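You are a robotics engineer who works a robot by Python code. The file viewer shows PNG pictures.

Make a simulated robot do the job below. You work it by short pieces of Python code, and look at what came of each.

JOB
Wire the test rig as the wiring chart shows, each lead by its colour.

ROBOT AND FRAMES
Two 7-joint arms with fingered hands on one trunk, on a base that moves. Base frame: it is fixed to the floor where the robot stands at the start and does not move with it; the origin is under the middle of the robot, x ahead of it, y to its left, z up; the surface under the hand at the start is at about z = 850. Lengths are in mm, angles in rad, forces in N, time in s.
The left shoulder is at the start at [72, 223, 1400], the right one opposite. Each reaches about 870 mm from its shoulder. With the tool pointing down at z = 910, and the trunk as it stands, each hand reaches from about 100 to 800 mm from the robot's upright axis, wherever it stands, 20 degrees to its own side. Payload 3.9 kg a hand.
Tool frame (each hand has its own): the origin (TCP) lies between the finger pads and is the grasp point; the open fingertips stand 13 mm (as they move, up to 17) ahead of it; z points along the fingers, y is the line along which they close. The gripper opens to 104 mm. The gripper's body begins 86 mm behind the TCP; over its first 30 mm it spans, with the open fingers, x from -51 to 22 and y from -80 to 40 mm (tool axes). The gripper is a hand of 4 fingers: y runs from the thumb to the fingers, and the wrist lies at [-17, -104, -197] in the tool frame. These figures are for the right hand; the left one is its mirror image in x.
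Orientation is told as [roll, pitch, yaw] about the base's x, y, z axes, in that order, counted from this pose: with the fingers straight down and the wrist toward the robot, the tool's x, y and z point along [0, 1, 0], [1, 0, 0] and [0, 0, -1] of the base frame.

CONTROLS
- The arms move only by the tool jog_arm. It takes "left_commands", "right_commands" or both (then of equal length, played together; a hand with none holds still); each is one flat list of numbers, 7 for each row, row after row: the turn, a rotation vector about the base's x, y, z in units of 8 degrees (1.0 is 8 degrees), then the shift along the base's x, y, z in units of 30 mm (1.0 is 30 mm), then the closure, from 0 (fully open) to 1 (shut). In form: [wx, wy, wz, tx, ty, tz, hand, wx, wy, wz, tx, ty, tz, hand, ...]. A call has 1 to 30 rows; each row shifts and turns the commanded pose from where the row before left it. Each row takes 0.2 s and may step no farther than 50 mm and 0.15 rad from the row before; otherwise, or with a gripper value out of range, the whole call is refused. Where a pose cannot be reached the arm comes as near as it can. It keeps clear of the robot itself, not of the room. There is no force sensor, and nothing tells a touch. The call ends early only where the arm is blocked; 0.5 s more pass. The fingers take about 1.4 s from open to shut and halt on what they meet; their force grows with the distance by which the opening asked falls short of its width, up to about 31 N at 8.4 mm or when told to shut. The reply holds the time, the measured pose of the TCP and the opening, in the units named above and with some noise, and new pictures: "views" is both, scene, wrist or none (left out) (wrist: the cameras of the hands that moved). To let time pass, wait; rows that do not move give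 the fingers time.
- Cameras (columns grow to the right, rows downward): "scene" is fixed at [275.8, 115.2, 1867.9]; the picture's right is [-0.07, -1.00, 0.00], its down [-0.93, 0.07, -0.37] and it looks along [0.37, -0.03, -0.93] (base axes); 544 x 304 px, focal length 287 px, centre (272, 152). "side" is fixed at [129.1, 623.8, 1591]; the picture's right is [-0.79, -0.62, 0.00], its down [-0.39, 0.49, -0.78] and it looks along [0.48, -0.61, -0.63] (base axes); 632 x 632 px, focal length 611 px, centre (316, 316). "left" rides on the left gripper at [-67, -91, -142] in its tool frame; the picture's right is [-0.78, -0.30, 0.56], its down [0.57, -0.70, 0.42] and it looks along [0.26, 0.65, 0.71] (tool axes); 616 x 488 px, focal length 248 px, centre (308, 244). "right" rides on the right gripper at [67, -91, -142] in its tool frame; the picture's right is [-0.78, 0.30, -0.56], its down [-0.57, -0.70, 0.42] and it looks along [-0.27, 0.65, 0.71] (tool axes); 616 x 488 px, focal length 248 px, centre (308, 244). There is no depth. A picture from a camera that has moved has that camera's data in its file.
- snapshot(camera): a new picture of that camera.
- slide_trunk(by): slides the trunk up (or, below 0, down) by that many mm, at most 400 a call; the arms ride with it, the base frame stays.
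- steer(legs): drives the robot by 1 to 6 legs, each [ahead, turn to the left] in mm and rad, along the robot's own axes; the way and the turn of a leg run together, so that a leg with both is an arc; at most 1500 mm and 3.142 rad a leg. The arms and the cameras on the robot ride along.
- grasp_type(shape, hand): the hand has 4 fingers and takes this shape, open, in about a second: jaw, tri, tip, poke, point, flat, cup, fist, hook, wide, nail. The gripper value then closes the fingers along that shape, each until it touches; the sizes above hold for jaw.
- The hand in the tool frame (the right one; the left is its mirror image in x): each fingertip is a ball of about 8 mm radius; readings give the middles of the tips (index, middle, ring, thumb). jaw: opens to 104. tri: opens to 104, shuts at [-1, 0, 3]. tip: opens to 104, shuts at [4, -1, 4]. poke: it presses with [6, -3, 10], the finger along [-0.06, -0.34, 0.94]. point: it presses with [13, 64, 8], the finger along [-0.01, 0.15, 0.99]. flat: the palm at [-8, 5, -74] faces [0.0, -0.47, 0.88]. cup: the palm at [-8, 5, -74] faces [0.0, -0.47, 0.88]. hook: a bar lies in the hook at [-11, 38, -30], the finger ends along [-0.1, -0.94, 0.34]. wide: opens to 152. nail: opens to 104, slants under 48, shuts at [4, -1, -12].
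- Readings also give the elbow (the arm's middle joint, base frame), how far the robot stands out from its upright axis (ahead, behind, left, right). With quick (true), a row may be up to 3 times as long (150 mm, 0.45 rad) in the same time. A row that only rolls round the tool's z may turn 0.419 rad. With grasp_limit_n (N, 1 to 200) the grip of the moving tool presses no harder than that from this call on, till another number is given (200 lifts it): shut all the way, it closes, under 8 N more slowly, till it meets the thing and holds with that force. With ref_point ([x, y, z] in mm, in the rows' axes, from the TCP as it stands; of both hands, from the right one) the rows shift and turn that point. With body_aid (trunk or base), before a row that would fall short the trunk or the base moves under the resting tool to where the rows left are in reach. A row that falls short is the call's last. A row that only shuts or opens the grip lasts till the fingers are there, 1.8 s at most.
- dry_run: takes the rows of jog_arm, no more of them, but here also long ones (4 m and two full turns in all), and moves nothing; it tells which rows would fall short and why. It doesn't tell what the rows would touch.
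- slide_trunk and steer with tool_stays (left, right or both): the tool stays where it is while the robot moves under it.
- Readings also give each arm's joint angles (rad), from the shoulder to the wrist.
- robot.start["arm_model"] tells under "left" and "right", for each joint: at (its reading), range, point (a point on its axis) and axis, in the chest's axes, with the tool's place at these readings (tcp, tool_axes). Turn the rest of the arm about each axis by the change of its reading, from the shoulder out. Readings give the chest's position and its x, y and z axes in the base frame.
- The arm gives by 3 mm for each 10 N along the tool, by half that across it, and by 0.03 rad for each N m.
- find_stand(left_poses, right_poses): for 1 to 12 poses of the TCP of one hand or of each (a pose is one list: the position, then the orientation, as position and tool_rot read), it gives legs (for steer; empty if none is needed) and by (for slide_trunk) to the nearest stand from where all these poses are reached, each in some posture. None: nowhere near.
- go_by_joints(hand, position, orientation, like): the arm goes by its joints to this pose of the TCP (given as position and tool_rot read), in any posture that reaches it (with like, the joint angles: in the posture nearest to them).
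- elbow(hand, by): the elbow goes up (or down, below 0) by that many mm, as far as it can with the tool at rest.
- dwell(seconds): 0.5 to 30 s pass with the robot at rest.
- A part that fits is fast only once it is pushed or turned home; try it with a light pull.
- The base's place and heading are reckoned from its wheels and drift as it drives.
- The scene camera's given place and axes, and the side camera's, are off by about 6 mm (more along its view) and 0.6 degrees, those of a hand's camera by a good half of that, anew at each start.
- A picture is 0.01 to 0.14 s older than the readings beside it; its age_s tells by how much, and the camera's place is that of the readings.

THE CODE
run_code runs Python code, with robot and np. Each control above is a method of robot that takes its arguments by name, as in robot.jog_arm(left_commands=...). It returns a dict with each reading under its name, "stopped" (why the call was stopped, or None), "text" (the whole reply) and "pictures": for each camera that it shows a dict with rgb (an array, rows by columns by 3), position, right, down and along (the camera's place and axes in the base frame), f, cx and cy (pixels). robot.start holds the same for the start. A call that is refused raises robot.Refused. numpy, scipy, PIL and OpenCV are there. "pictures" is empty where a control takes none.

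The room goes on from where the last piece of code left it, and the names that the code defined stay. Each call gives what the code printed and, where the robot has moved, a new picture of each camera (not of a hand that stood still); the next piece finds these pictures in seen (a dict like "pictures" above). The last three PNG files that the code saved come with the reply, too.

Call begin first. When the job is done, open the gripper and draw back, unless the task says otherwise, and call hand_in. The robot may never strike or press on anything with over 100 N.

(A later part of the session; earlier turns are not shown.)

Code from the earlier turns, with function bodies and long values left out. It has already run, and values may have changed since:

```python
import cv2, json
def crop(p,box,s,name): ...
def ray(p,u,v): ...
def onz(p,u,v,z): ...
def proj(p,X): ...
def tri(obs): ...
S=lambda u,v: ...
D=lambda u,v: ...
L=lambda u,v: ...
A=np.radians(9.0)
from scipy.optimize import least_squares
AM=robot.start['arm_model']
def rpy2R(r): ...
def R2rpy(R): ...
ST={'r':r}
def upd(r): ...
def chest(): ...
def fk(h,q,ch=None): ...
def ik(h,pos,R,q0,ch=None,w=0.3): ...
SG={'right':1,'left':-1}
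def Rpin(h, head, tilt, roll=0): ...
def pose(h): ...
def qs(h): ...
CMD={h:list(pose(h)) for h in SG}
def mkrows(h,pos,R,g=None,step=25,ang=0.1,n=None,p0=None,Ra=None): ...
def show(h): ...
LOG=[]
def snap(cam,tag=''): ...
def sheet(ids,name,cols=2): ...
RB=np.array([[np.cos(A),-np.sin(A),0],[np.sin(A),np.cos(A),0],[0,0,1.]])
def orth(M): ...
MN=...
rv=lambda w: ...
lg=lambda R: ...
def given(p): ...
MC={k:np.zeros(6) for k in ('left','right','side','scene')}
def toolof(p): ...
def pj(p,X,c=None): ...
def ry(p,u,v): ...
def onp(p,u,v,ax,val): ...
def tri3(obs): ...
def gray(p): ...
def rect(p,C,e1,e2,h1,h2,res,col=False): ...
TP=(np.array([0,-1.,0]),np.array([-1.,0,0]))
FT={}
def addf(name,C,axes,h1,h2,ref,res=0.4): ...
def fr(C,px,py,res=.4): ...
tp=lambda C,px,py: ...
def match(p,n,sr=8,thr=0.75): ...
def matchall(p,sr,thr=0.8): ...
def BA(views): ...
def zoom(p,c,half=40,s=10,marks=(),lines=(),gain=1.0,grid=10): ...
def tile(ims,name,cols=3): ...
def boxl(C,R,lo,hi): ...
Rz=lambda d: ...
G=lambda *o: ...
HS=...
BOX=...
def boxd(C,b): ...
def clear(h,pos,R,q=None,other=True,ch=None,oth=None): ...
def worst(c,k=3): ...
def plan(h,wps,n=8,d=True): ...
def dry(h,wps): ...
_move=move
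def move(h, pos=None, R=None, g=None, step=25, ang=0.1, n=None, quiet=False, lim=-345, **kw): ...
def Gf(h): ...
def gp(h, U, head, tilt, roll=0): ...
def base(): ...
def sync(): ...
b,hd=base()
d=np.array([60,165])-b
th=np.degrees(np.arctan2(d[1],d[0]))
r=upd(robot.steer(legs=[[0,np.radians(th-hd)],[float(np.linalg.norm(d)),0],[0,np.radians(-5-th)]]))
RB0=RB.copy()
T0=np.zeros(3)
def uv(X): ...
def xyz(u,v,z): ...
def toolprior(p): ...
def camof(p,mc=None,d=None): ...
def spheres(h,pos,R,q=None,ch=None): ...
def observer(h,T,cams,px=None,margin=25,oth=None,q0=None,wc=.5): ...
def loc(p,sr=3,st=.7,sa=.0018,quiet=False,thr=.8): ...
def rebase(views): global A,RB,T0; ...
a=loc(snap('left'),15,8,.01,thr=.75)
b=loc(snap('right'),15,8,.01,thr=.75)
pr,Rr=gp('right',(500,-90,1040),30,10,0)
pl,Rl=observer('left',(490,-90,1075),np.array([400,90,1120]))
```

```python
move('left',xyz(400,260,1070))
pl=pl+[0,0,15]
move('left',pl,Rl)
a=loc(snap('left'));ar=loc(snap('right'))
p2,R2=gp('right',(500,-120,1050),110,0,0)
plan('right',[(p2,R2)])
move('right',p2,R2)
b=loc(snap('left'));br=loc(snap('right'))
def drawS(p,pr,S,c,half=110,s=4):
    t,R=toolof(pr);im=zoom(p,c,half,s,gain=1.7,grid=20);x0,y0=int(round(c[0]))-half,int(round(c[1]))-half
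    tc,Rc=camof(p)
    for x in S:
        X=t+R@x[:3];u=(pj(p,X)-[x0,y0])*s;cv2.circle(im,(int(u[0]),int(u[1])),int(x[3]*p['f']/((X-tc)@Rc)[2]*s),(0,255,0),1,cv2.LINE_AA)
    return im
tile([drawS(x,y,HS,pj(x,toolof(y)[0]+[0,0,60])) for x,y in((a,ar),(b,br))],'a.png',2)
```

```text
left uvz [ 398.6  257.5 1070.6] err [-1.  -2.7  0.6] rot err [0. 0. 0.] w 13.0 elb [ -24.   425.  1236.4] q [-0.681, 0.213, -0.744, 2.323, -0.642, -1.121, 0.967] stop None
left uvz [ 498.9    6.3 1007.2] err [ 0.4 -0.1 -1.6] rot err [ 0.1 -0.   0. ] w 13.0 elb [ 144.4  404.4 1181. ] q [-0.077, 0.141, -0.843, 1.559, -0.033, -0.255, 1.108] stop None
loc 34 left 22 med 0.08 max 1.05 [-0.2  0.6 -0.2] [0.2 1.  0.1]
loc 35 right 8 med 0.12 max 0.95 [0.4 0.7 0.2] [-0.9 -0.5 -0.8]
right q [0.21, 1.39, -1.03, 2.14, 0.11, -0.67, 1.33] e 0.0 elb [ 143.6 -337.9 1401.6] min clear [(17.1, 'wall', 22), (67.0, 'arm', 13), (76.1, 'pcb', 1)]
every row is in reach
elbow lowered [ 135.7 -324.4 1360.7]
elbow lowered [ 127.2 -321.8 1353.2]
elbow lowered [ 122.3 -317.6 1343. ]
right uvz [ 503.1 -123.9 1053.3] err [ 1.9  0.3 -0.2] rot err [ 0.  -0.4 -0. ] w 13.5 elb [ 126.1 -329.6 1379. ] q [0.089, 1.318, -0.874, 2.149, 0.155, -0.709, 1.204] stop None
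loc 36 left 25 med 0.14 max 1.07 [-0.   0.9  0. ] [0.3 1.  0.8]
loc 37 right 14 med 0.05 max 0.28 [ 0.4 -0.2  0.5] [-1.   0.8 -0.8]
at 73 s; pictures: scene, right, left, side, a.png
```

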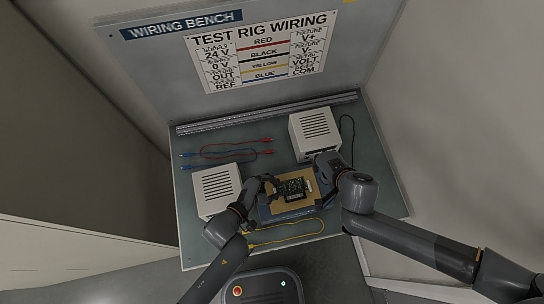

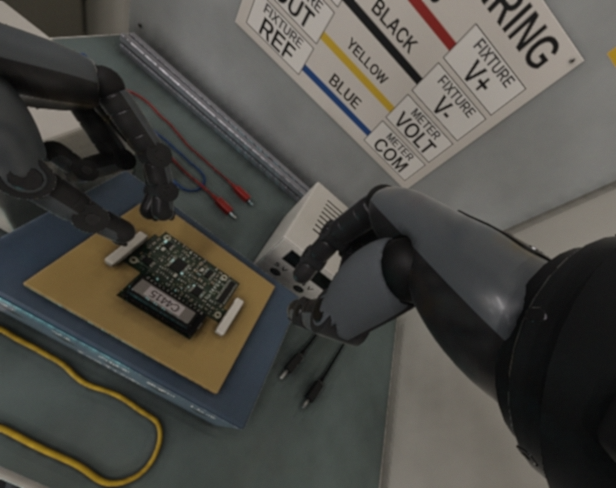

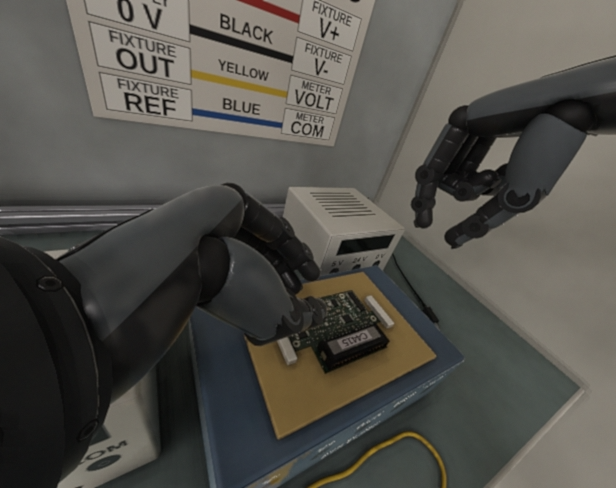

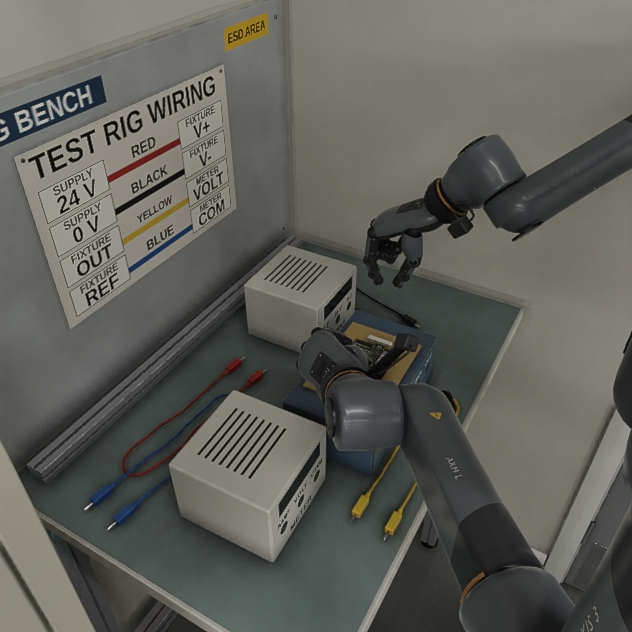

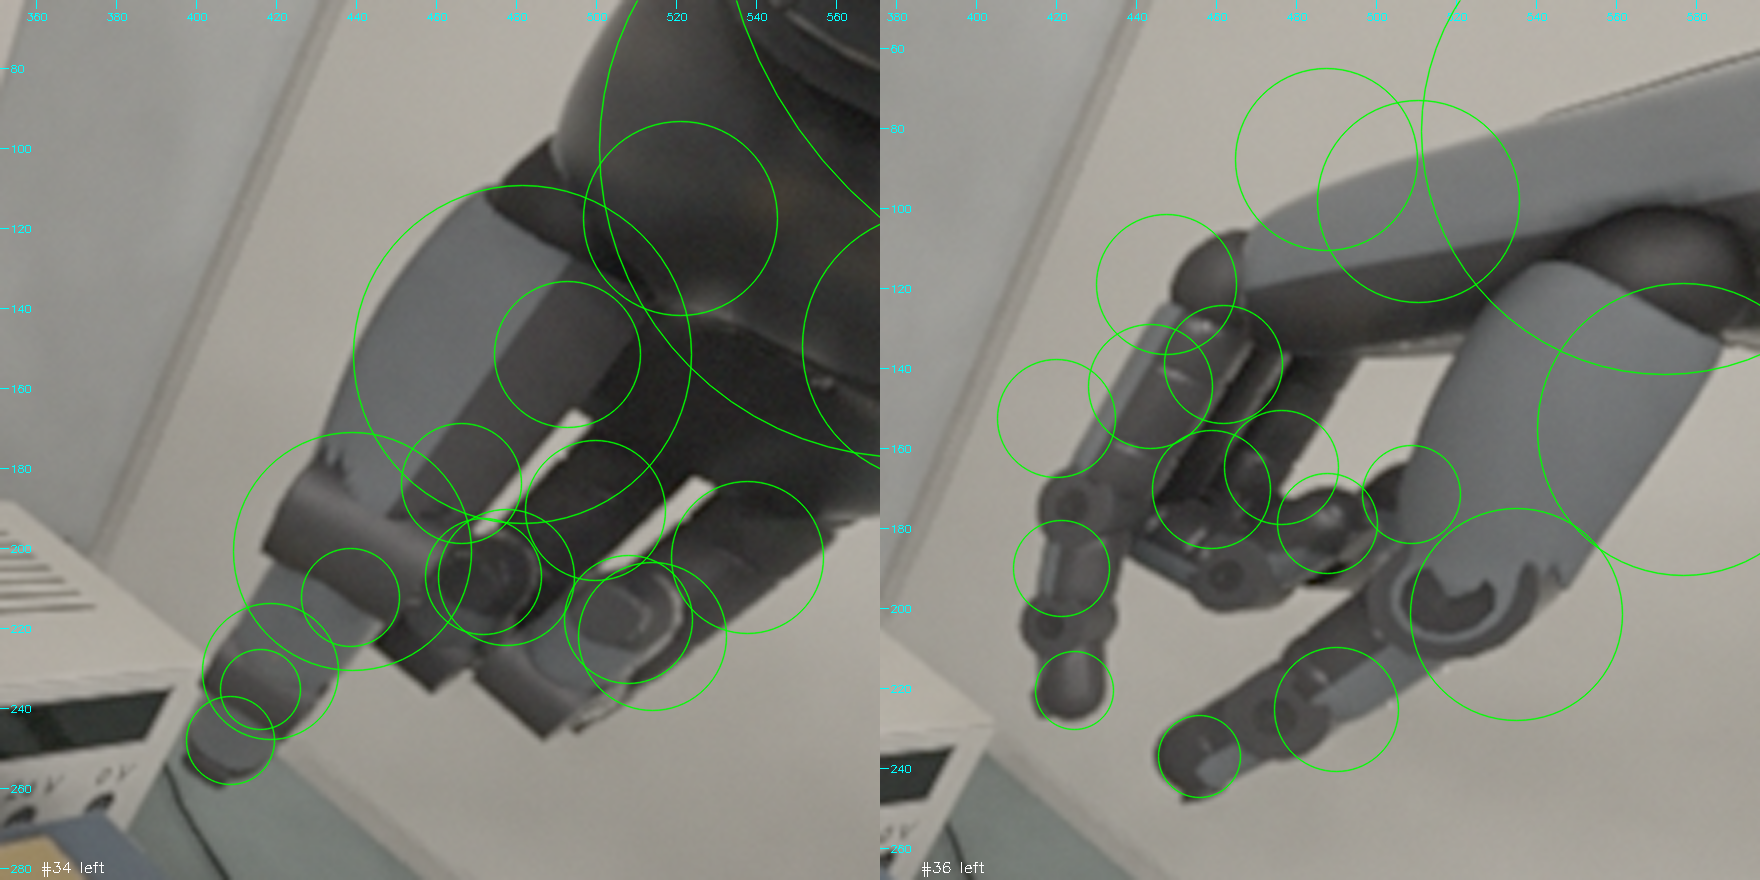

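```python
def gridim(im,res,c1,c2,st=10):
    im=im.copy();H,W=im.shape[:2]
    for g in range(-2000,2000,st):
        x=int(round((g-c1)/res+W//2));y=int(round((g-c2)/res+H//2))
        if 0<=x<W: im[::4,x]=(0,255,255);cv2.putText(im,str(g),(x-10,12),0,.35,(255,255,0),1)
        if 0<=y<H: im[y,::4]=(0,255,255);cv2.putText(im,str(g),(2,y+4),0,.35,(255,255,0),1)
    return im
gm=lambda im,g=1.7:(255*(im/255.)**(1/g)).astype(np.uint8)
t,R=toolof(br);i1=gridim(gm(rect(b,t+R@[3,0,-55],R[:,1],R[:,2],80,75,.2,True)[0]),.2,0,-55)
t,R=toolof(ar);i2=gridim(gm(rect(a,t+R@[0,-35,-55],R[:,0],R[:,2],80,75,.2,True)[0]),.2,0,-55)
tile([i1,i2],'a.png',2)
move=_move
move('left',xyz(420,250,1060),Rpin('left',-90,20,0))
p2,R2=gp('right',(700,-20,1030),70,10,0)
plan('right',[(p2,R2)]);move('right',p2,R2)
c=loc(snap('right'));crop(c,(0,100,400,488),3,'b.png')
```

```text
left uvz [ 419.8  249.  1058.7] err [-0.1 -1.1 -1.3] rot err [-0.2 -0.4 -0.2] w 13.0 elb [  42.6  547.8 1252.6] q [-0.475, 0.651, -0.707, 2.342, -0.211, -0.901, 1.101] stop None
right q [0.58, 0.53, -0.92, 1.42, 0.15, -1.17, 1.6] e 0.0 elb [ 286.7 -179.  1266.5] min clear [(33.2, 'wall', 22), (71.8, 'sup', 0), (77.2, 'pcb', 1)]
every row is in reach
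right uvz [ 699.6  -23.7 1031.4] err [ 1.3  0.7 -1.3] rot err [ 0.  -0.   0.3] w 13.5 elb [ 285.5 -174.7 1260.8] q [0.564, 0.506, -0.894, 1.405, 0.138, -1.166, 1.574] stop None
loc 38 right 7 med 0.09 max 0.14 [ 0.1 -0.2 -0.3] [-1.  -1.2 -0.4]
at 78 s; pictures: scene, right, left, side, a.png, b.png
```

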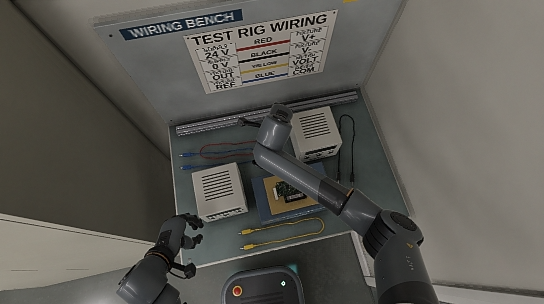

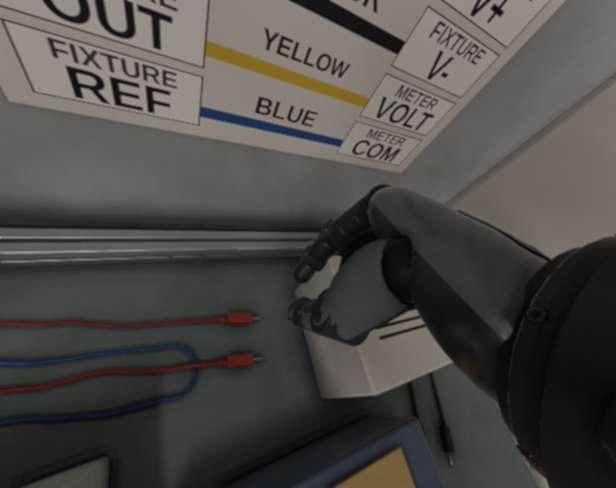

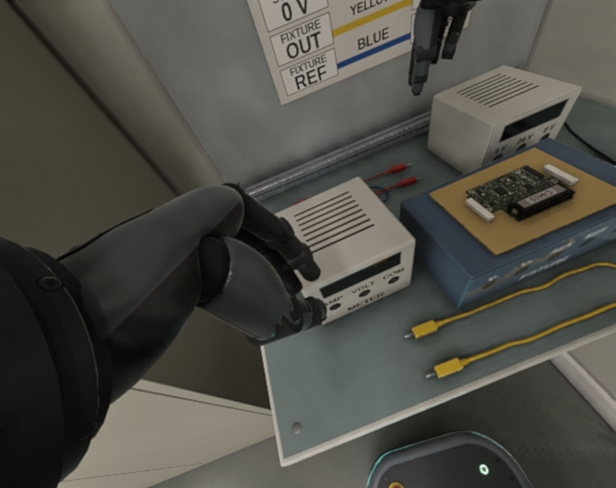

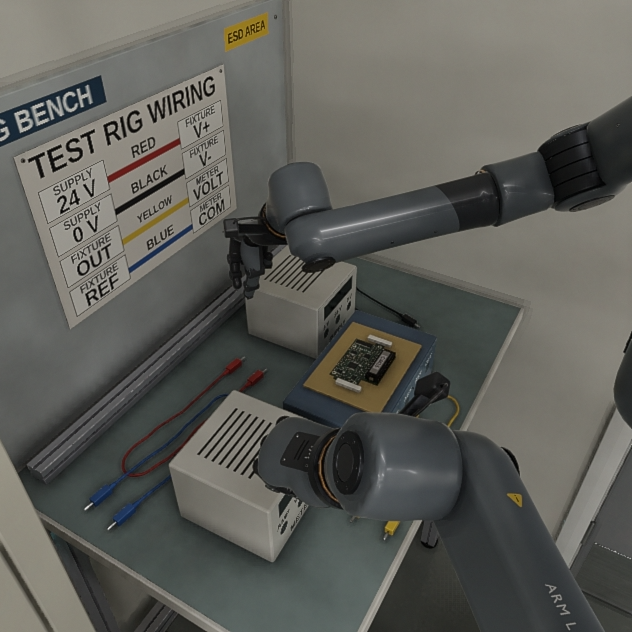

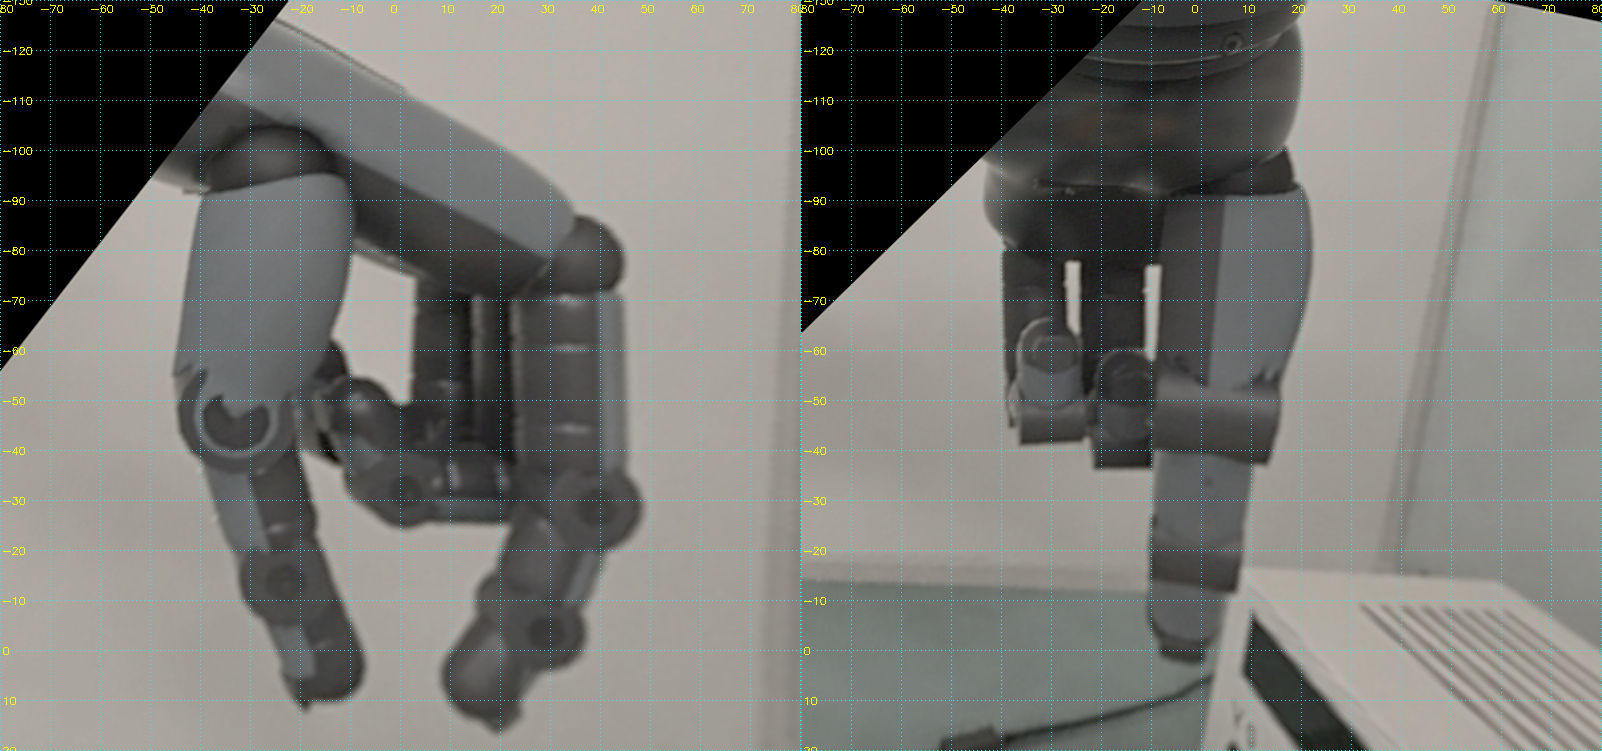

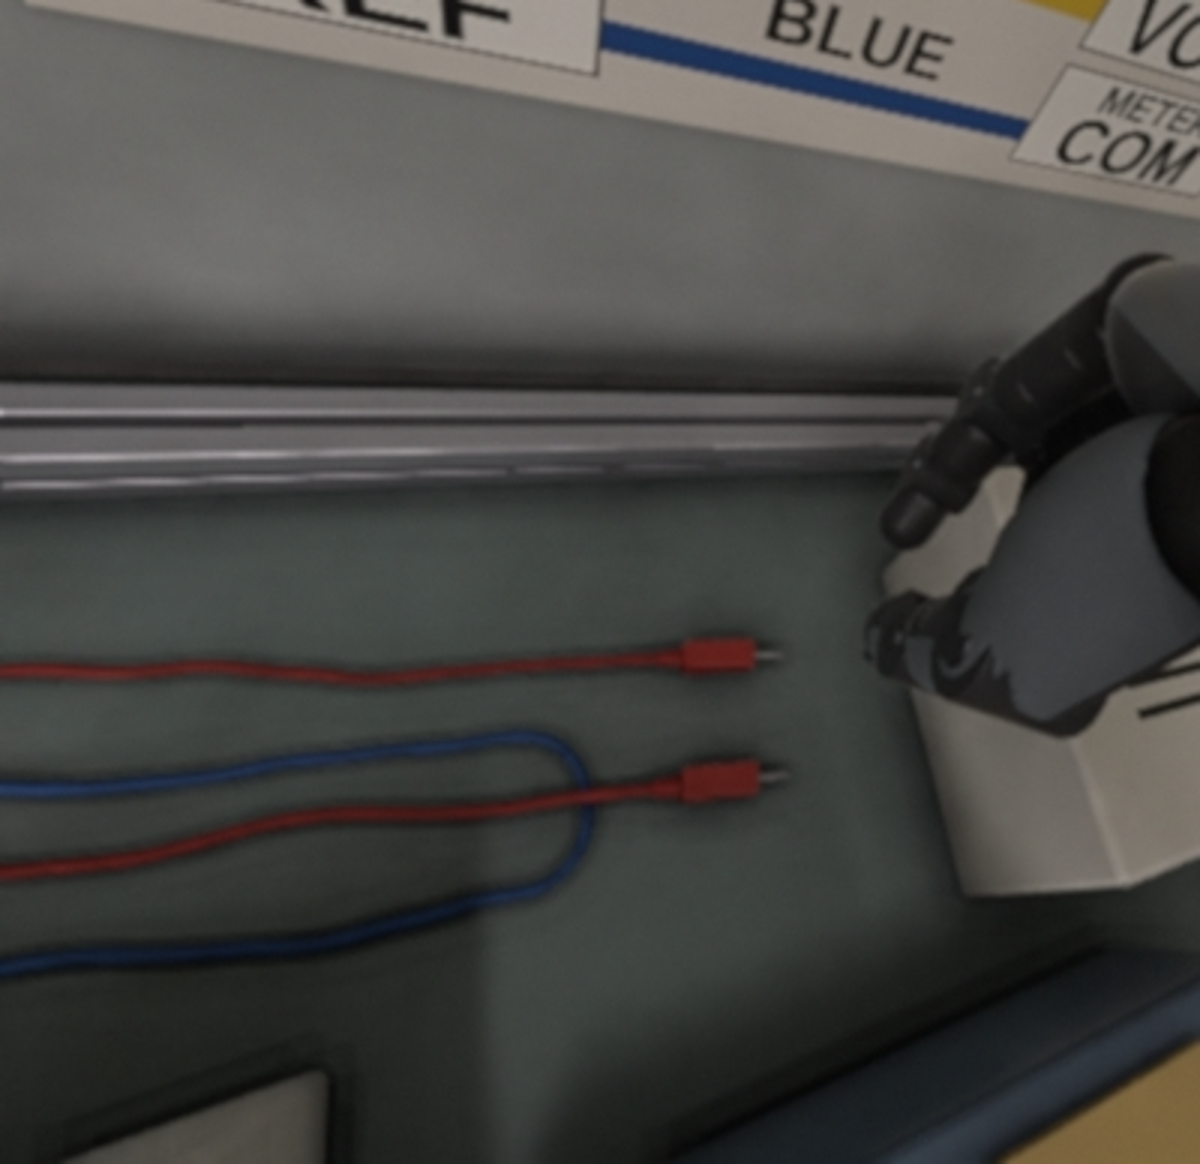

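```python
def seg(a,b,n): return [tuple(np.array(a)+(np.array(b)-np.array(a))*i/n) for i in range(1,n+1)]
HS=[(7.9,13.2,3.9,8),(-.1,-15.1,3,8)]
HS+=seg(HS[0],(9,25,-5,9),2)+seg((9,25,-5,9),(10,36,-30,10),3)+seg((10,36,-30,10),(12,33,-80,11),4)
HS+=seg(HS[1],(1,-23,-13,10),2)+seg((1,-23,-13,10),(3,-33,-46,13),4)+seg((3,-33,-46,13),(5,-28,-72,17),2)+[(5,-25,-95,17)]
HS+=[(-11,-4,-46,8.5),(-11,7,-32,9),(-11,20,-32,9),(-11,33,-33,10),(-11,33,-55,10),(-11,33,-80,11),(-31,-7,-54,8.5),(-31,4,-40,9),(-32,16,-39,9),(-33,28,-38,10),(-33,29,-60,10),(-34,30,-80,12)]
HS+=[(5,5,-95,17),(-33,5,-95,18),(-14,-20,-110,30),(-15,-45,-128,38),(-17,-70,-155,45),(-17,-104,-197,58),(67,-91,-142,24),(40,-85,-150,18)]
HS=np.array(HS,float);print(len(HS))
p2,R2=gp('right',(710,130,1030),80,20,0)
plan('right',[(p2,R2)]);move('right',p2,R2)
c=loc(snap('right'))
top=lambda p,C=(700,150,853),h1=200,h2=100,res=.3:gridim(gm(rect(p,C,*TP,h1,h2,res,True)[0],1.3),res,-C[1],-C[0],20)
tile([top(c),top(LOG[38])],'a.png',1)
```

```text
40
right q [0.64, 0.29, -0.97, 1.27, 0.14, -1.01, 1.6] e 0.0 elb [ 308.9 -111.1 1257. ] min clear [(83.0, 'met', 1), (97.2, 'sup', 29), (122.1, 'back', 6)]
every row is in reach
right uvz [ 709.5  128.2 1032.4] err [0.1 3.1 0.5] rot err [-0.3  0.1  0. ] w 13.5 elb [ 310.  -111.4 1257.7] q [0.654, 0.288, -0.974, 1.264, 0.148, -1.021, 1.602] stop None
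loc 39 right 6 med 0.04 max 0.09 [-1.  -0.3 -0.8] [-0.4  0.9 -1. ]
at 79 s; pictures: scene, right, side, a.png
```

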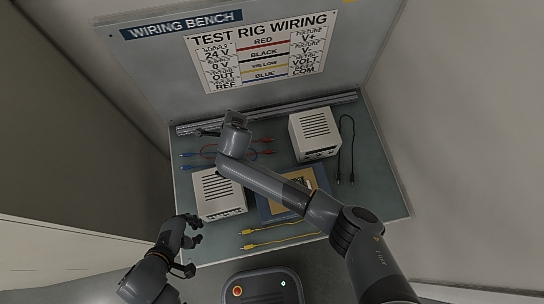

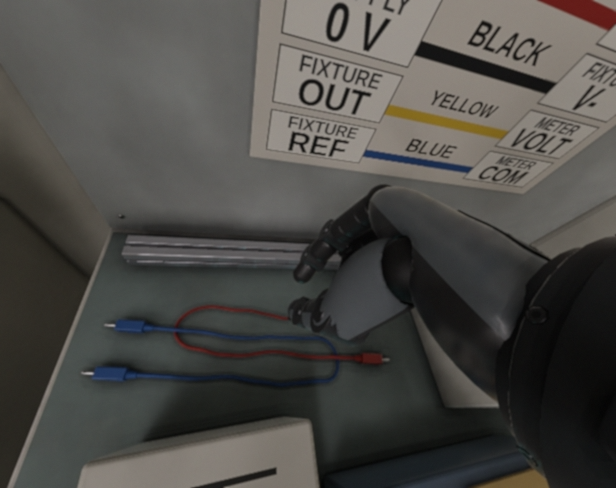

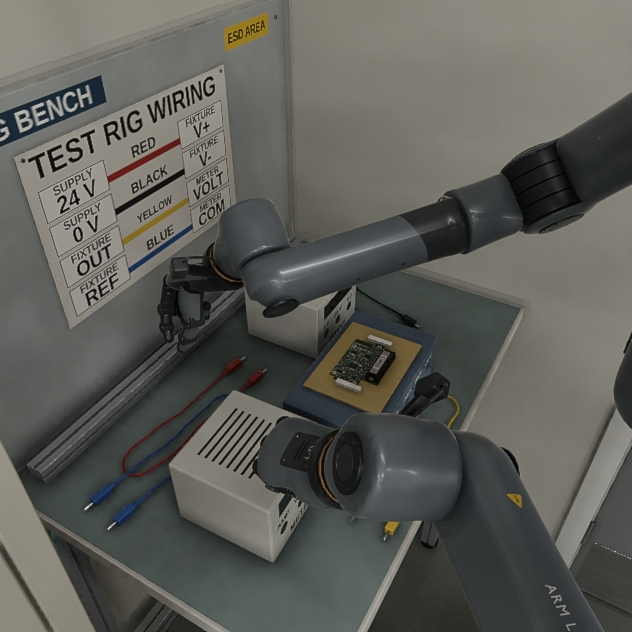

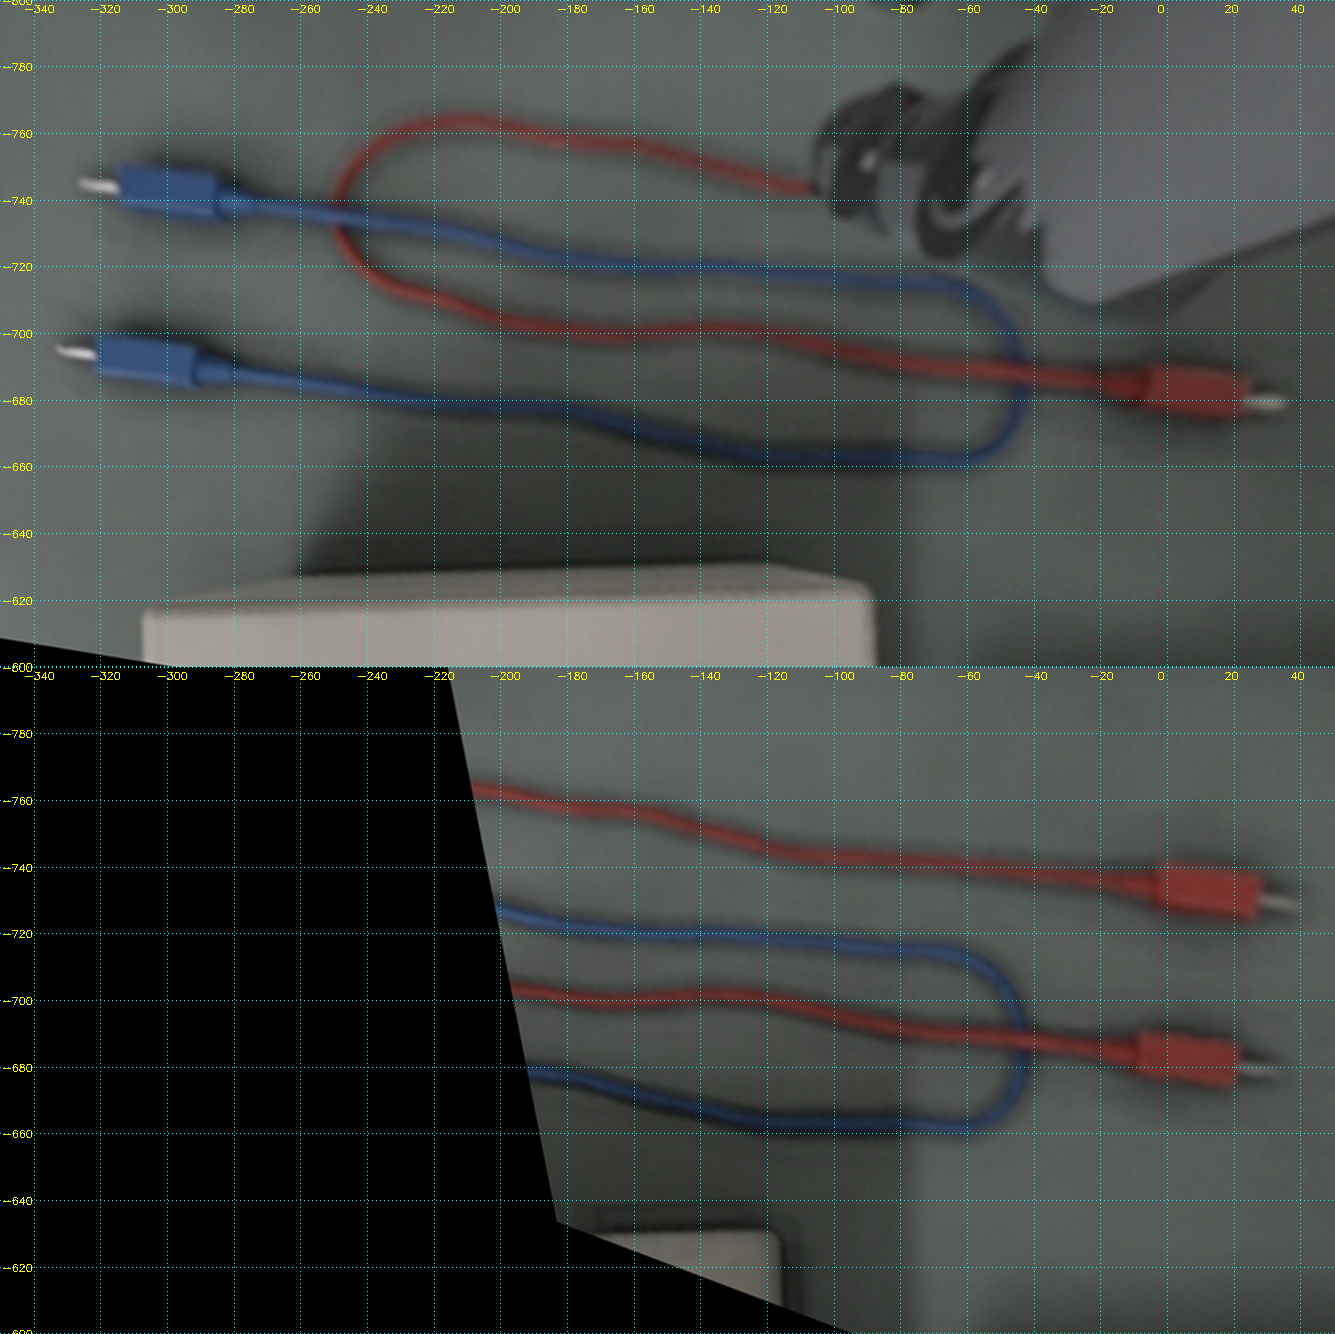

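```python
pp,RR=gp('right',(480,60,1040),80,20,0);plan('right',[(pp,RR)])
pl,Rl=xyz(400,330,1040),Rpin('left',-100,25,0);plan('left',[(pl,Rl)])
move('left',pl,Rl);move('right',pp,RR)
r=upd(robot.slide_trunk(by=-100,tool_stays='both'));show('left');show('right');print(r['chest position'],r['stopped'])
pp,RR=gp('right',(365.3,133,900),88,25,0);plan('right',[gp('right',(365.3,133,1000),88,25,0),(pp,RR)])
```

```text
right q [0.05, 0.75, -0.99, 2.14, -0.17, -1.18, 1.73] e 0.0 elb [ 128.6 -236.9 1243.8] min clear [(59.9, 'met', 1), (77.4, 'pcb', 0), (93.5, 'fix', 1)]
every row is in reach
left q [-0.61, 1.06, -0.5, 2.33, 0.19, -0.47, 1.01] e 0.0 elb [  52.2  633.6 1342.7] min clear [(75.3, 'cab', 33), (93.3, 'met', 0), (177.3, 'arm', 10)]
every row is in reach
left uvz [ 399.5  328.5 1039.1] err [-0.2 -1.5 -0.9] rot err [ 0.  -0.2 -0.1] w 13.0 elb [  50.8  631.6 1341.1] q [-0.614, 1.044, -0.497, 2.33, 0.192, -0.466, 0.986] stop None
right uvz [ 482.4   57.4 1041.7] err [ 3.1  2.8 -0.2] rot err [-0.1 -0.1 -0.2] w 13.5 elb [ 131.  -234.8 1244.9] q [0.061, 0.742, -1.004, 2.131, -0.173, -1.192, 1.737] stop None
left uvz [ 399.3  329.1 1038.4] err [-0.5 -1.  -1.6] rot err [ 0.1 -0.2 -0.1] w 13.0 elb [ 139.1  677.2 1395.6] q [-0.724, 1.677, -0.307, 2.513, -0.258, -0.347, 1.941] stop None
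right uvz [ 481.6   56.2 1041.4] err [ 2.5  1.5 -0.5] rot err [-0.1  0.2 -0. ] w 13.5 elb [ 155.7 -247.5 1154.2] q [0.134, 0.778, -0.909, 2.389, -0.012, -1.454, 1.66] stop None
[31.5, 176.3, 1371.9] None
right q [-0.08, 0.78, -1.22, 2.43, -0.4, -1.29, 1.75] e 0.0 elb [  86.  -240.1 1147.2] min clear [(64.1, 'met', 0), (72.1, 'pcb', 29), (75.6, 'fix', 0)]
right q [-0.1, 0.75, -1.24, 2.12, -0.51, -1.03, 1.89] e 0.0 elb [  77.8 -230.9 1141.1] min clear [(24.9, 'fix', 24), (42.0, 'table', 0), (46.6, 'pcb', 31)]
every row is in reach
at 86 s; pictures: scene, right, left, side
```

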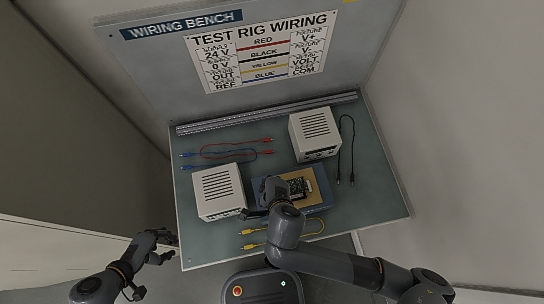

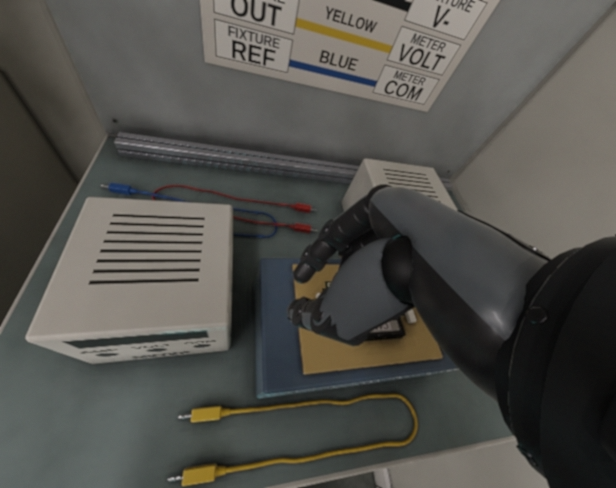

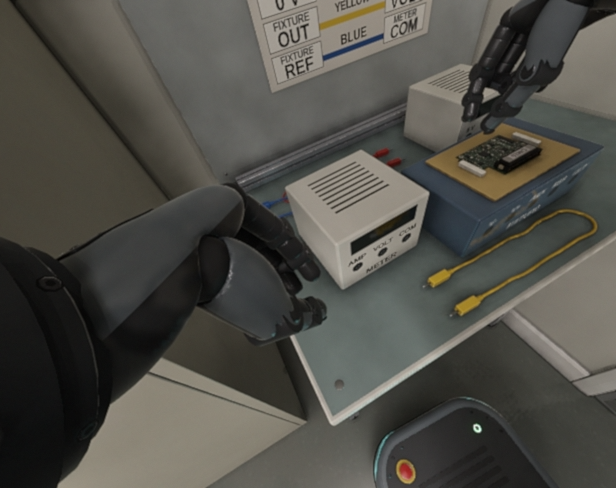

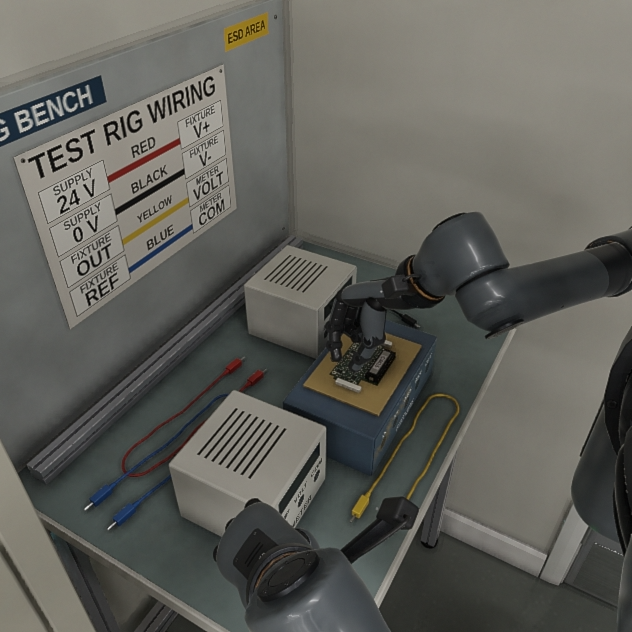

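```python
def truepose(h,p=None,quiet=False):
    p=p or loc(snap(h),quiet=quiet);t,R=toolof(p);return xyz(*t),RB@R,p
def correct(h,pos,R,g=None,rot=True,**kw):
    # move so that the picture-located pose becomes (pos,R)
    t,Rt,p=truepose(h);d=pos-t;w=lg(R@Rt.T)
    print('correct',d@RB,np.degrees(w@RB))
    return move(h,CMD[h][0]+d,(rv(w) if rot else np.eye(3))@CMD[h][1],g,quiet=True,**kw)
def plugl(tip,R):
    L=boxl(np.array(tip),R,(-44,-6,-6),(-14,6,6));L.append((np.array(tip),tip+R@[-54,0,0]));return L
def pinch(p):
    h=p['cam'];t,R=toolof(p);F=np.array(ST['r'][h+'_fingertips']);return t+R@F[0],t+R@F[3]
move('right',*gp('right',(365.3,133,1000),88,25,0),g=0.78)
move('right',*gp('right',(365.3,133,880),88,25,0))
pl,Rl=observer('left',(365,133,865),np.array([330,300,980]),q0=np.array([-.5,.7,-.5,2,0,-.8,.8]))
plan('left',[(pl,Rl)])
```

```text
right uvz [ 365.6  130.9 1002.8] err [0.3 3.1 1.4] rot err [ 0.2 -0.   0. ] w 23.6 elb [  89.9 -240.4 1146.8] q [-0.065, 0.782, -1.223, 2.433, -0.393, -1.29, 1.759] stop None
right uvz [369.  130.9 882. ] err [3.6 3.6 0.6] rot err [0.2 0.3 0.2] w 23.6 elb [  81.9 -223.5 1135. ] q [-0.098, 0.723, -1.241, 2.049, -0.515, -0.983, 1.916] stop None
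obs left cam [329.6 299.9 980.1] px [453.4 226.8] tcp [269.5 192.5 846.8] q [-0.7, 0.43, -0.54, 2.07, 0.77, -0.93, 1.43] [(25.0, 'table', 10), (84.1, 'arm', 0), (128.5, 'met', 38)]
left q [-0.09, 1.04, -1.33, 2.04, 0.36, -0.28, 2.48] e 0.0 elb [ 152.7  622.4 1200.2] min clear [(10.0, 'table', 8), (75.6, 'arm', 0), (78.7, 'met', 6)]
every row is in reach
at 89 s; pictures: scene, right, side
```

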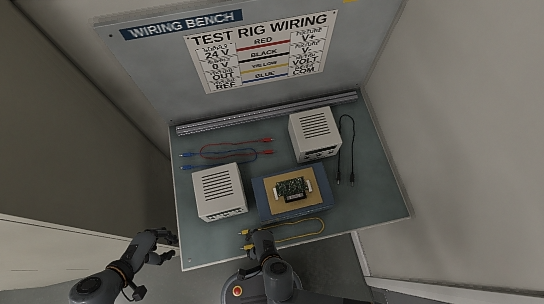

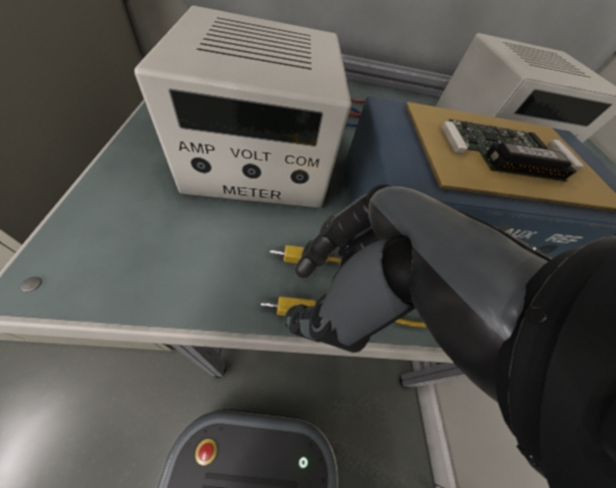

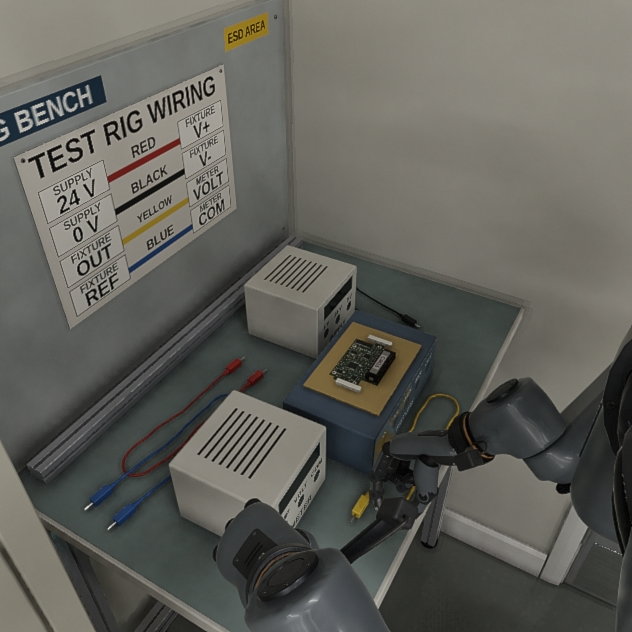

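```python
BOX['low']=(np.zeros(3),np.eye(3),(-900,-900,0),(340,900,870))
pl,Rl=observer('left',(365,133,865),np.array([340,290,1030]),px=(480,260),q0=np.array([-.5,.7,-.5,2,0,-.8,.8]))
plan('left',[(pl,Rl)])
correct('right',*gp('right',(365.3,133,880),88,25,0))
t,R,p=truepose('right');print(pinch(p),ST['r']['right_fingertips'])
```

```text
obs left cam [ 334.8  292.  1041.5] px [571.7 281.8] tcp [427.2 294.6 885.3] q [-0.55, 0.6, -0.54, 2.13, 0.03, -0.61, 0.84] [(24.4, 'table', 1), (24.7, 'met', 5), (60.0, 'low', 12)]
left q [-0.26, 1.03, -0.89, 2.08, -0.35, -0.52, 1.66] e 0.0 elb [ 120.4  626.2 1207.5] min clear [(24.4, 'table', 1), (24.7, 'met', 5), (60.0, 'low', 12)]
every row is in reach
loc 40 right 17 med 0.10 max 0.56 [ 0.1 -0.1 -0. ] [-1.3 -0.9 -1.3]
correct [-3.6 -2.2  0. ] [-0.2 -0.1 -0. ]
loc 41 right 17 med 0.13 max 0.91 [ 0.1 -0.9 -0.6] [-0.8  0.5 -1.5]
(array([383.9, 130.3, 881.1]), array([345.6, 134.6, 881.2])) [[7.1, 17.8, 3.2], [-11.2, -3.9, -46.3], [-30.6, -6.7, -54.5], [-0.7, -19.9, 3.0]]
at 90 s; pictures: scene, right, side
```

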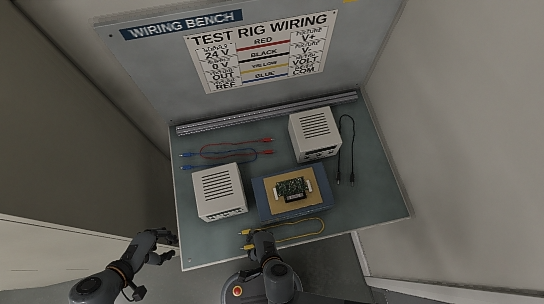

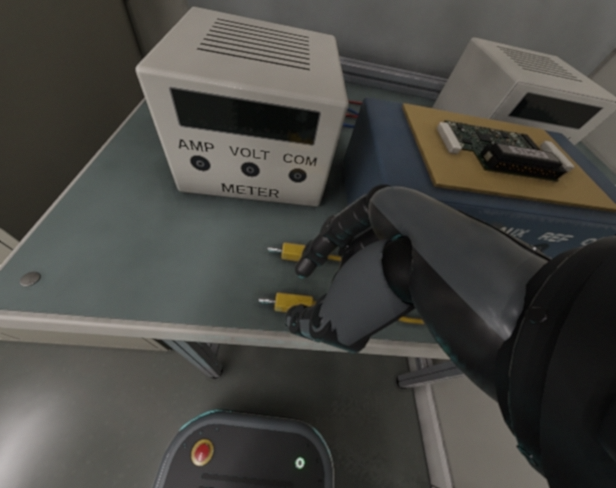

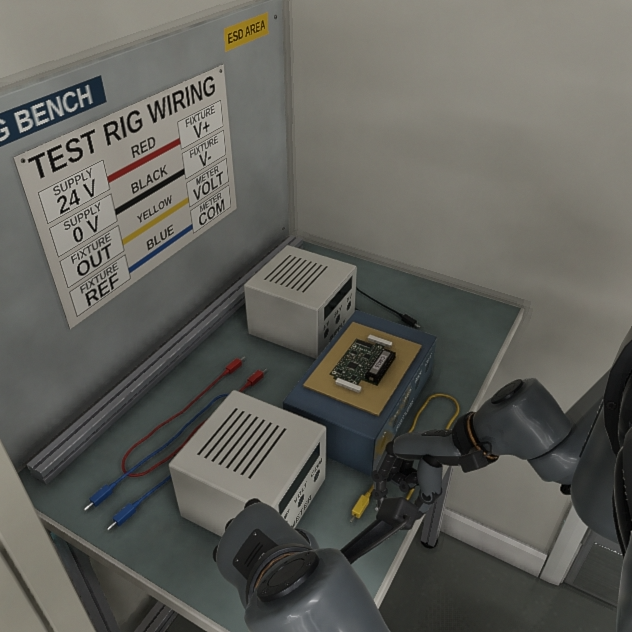

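```python
move('left',xyz(410,305,1000),Rl);move('left',xyz(412,300,905),Rl)
def rel(h,d,**kw): return move(h,CMD[h][0]+RB@np.array(d,float),**kw)
rel('right',(.5,.5,-20),step=8)
t,R,p=truepose('right');print(pinch(p))
a=loc(snap('left'))
Y=plugl((366,165,856.2),Rz(88))
tile([zoom(x,pj(x,(365,133,865)),45,8,lines=Y,marks=pinch(p),gain=1.5) for x in (a,p)],'a.png',2)
```

```text
left uvz [ 409.9  304.1 1000.5] err [ 0.  -0.9  0.5] rot err [-0.1 -0.3 -0. ] w 13.0 elb [ 147.8  675.3 1315.4] q [-0.279, 1.457, -0.827, 2.484, -0.291, -0.639, 1.871] stop None
left uvz [410.1 296.6 903.1] err [-1.3 -3.7 -1.9] rot err [-0.1 -0.3 -0. ] w 13.0 elb [ 130.5  643.1 1233.5] q [-0.253, 1.15, -0.941, 2.152, -0.452, -0.539, 1.827] stop None
right uvz [364.8 129.1 862.2] err [2.5 3.3 0.7] rot err [-0.1 -0.2  0.2] w 23.6 elb [  78.1 -219.9 1132.6] q [-0.112, 0.703, -1.241, 1.981, -0.562, -0.941, 1.944] stop None
loc 42 right 18 med 0.12 max 1.39 [ 0.8  0.1 -0.6] [-1.2 -0.3 -2. ]
(array([384.6, 130.9, 860.5]), array([346.3, 135.1, 860.5]))
loc 43 left 16 med 0.10 max 0.38 [ 0.8 -0.1  0.2] [ 0.7 -0.9 -0.4]
at 93 s; pictures: scene, right, left, side, a.png
```

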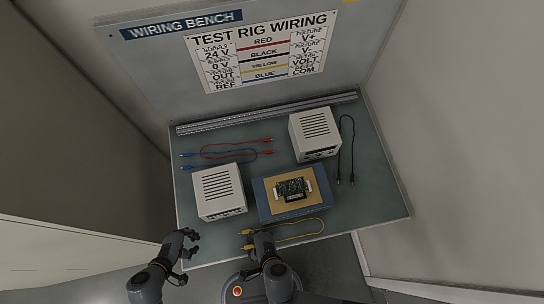

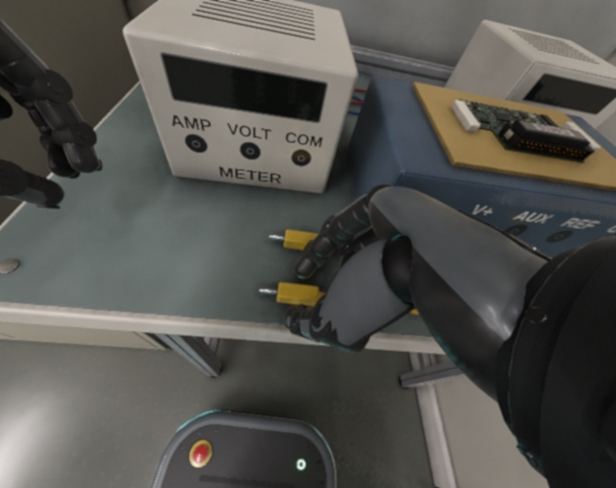

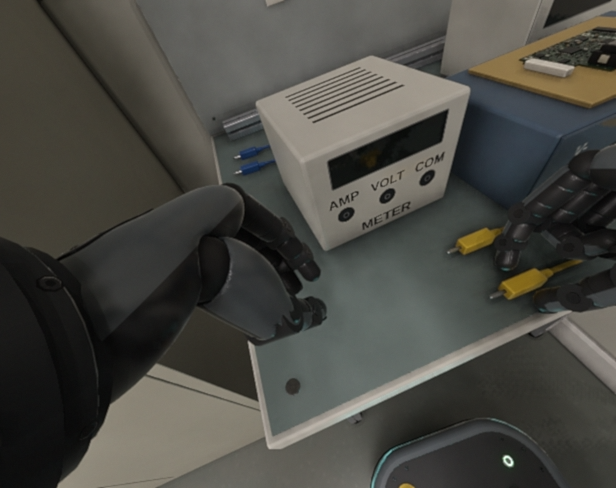

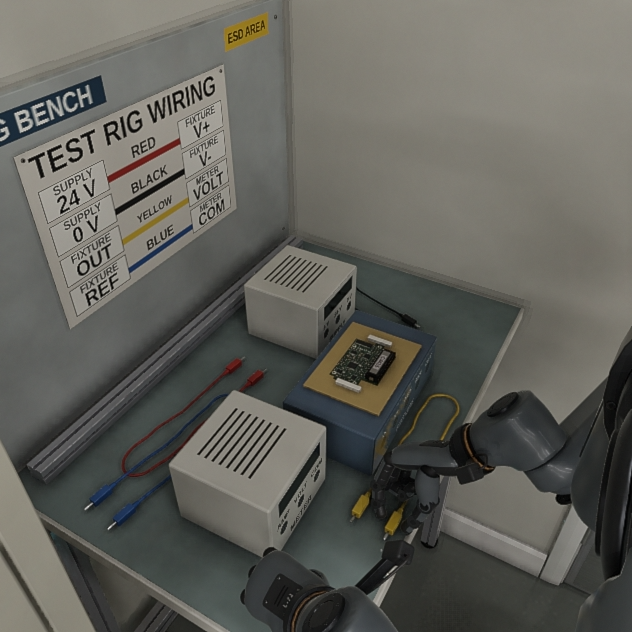

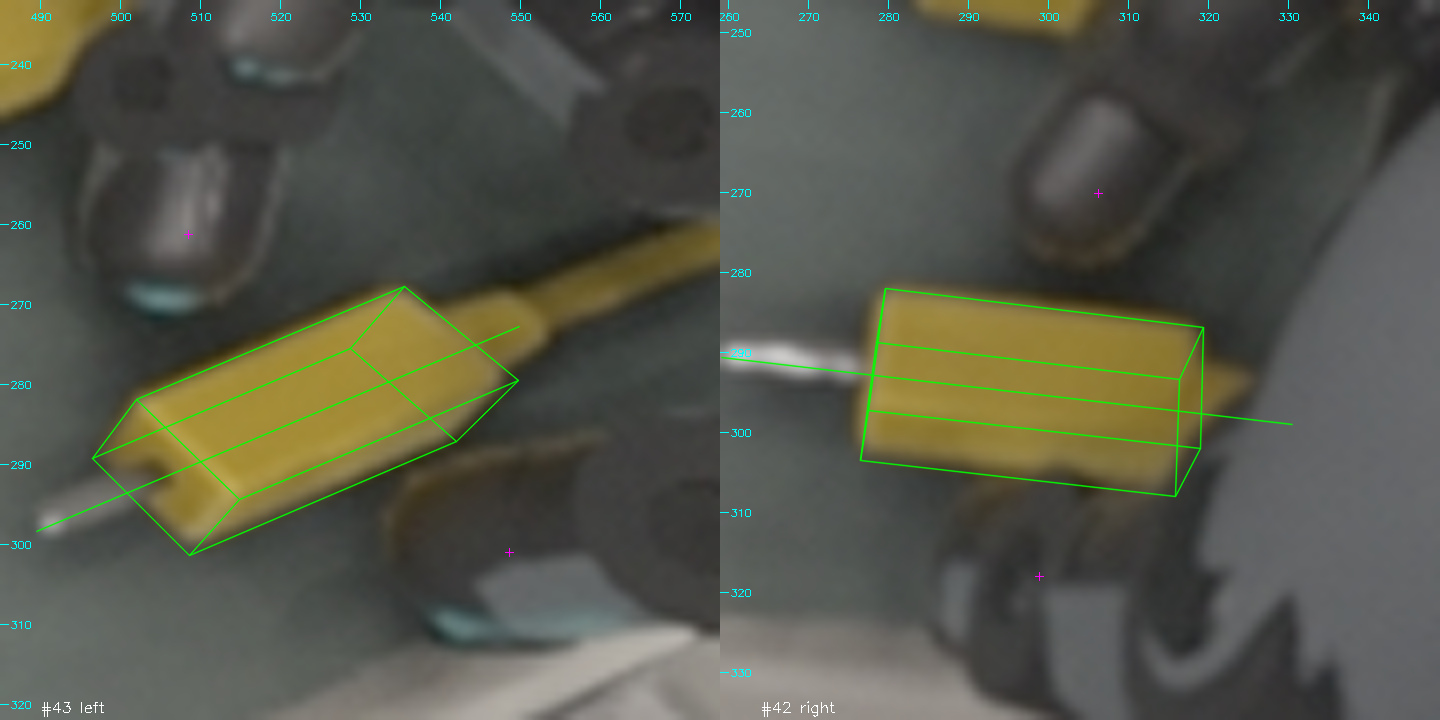

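```python
rel('right',(0,0,-1.5))
t,R,p=truepose('right');print(pinch(p))
move('right',g=1.0,grasp_limit_n=5)
t,R,p1=truepose('right');m1=pinch(p1);print(m1);a1=loc(snap('left'))
move('right',g=1.0,grasp_limit_n=25,n=3)
t,R,p=truepose('right');print(pinch(p))
rel('right',(0,0,30),step=8)
t,R,p=truepose('right');print(pinch(p),ST['r']['right_fingertips'])
a=loc(snap('left'))
Y2=plugl((366,165,886.2),Rz(88))
tile([zoom(x,pj(x,(365,137,860)),45,7,lines=Y,marks=m1,gain=1.5) for x in (a1,p1)]+[zoom(x,pj(x,(365,137,890)),45,7,lines=Y2,marks=pinch(p),gain=1.5) for x in (a,p)],'a.png',2)
```

```text
right uvz [364.9 128.9 861.9] err [2.6 3.1 1.9] rot err [-0.1 -0.2  0.2] w 23.9 elb [  78.1 -219.9 1132.6] q [-0.113, 0.703, -1.239, 1.977, -0.562, -0.937, 1.944] stop None
loc 44 right 18 med 0.13 max 1.45 [ 0.8  0.1 -0.5] [-1.1 -0.3 -1.9]
(array([384.6, 130.7, 860.2]), array([346.4, 134.9, 860.2]))
right uvz [363.3 130.5 862.8] err [0.8 4.4 2.8] rot err [-0.   0.1  0.3] w 11.8 elb [  78.1 -219.9 1132.6] q [-0.113, 0.705, -1.241, 1.983, -0.555, -0.939, 1.941] stop None
loc 45 right 18 med 0.14 max 1.27 [ 0.5 -0.7 -0.1] [-1.  -0.7 -2.4]
(array([377.9, 134.2, 861.1]), array([346.9, 136.1, 859.9]))
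loc 46 left 16 med 0.11 max 0.36 [ 0.6  0.2 -0.4] [ 0.4 -0.4 -0.3]
right uvz [362.6 131.9 864.5] err [-0.1  5.7  4.5] rot err [0.4 0.1 0.1] w 1.1 elb [  77.3 -218.8 1130.6] q [-0.113, 0.702, -1.241, 1.984, -0.555, -0.939, 1.943] stop None
loc 47 right 18 med 0.12 max 0.91 [ 0.7  0.1 -0.5] [-1.2 -0.6 -0.9]
(array([371.8, 137. , 862.1]), array([350.8, 132.5, 860.3]))
right uvz [363.9 127.9 891.4] err [1.8 2.  1.4] rot err [-0.2 -0.1  0.1] w 2.1 elb [  74.7 -226.2 1139.8] q [-0.112, 0.737, -1.239, 2.086, -0.527, -1.005, 1.902] stop None
loc 48 right 20 med 0.17 max 0.60 [ 0.6 -0.2 -0.4] [ 1.  -0.1 -1.9]
(array([373.6, 131.6, 888.4]), array([352.9, 132.7, 888.5])) [[5.7, 7.4, 4.0], [-10.9, -1.6, -57.7], [-29.8, -3.9, -64.8], [0.5, -12.6, 3.3]]
loc 49 left 16 med 0.08 max 0.35 [ 0.7 -1.  -0.1] [ 0.8 -0.6  0.6]
at 97 s; pictures: scene, right, side, a.png
```

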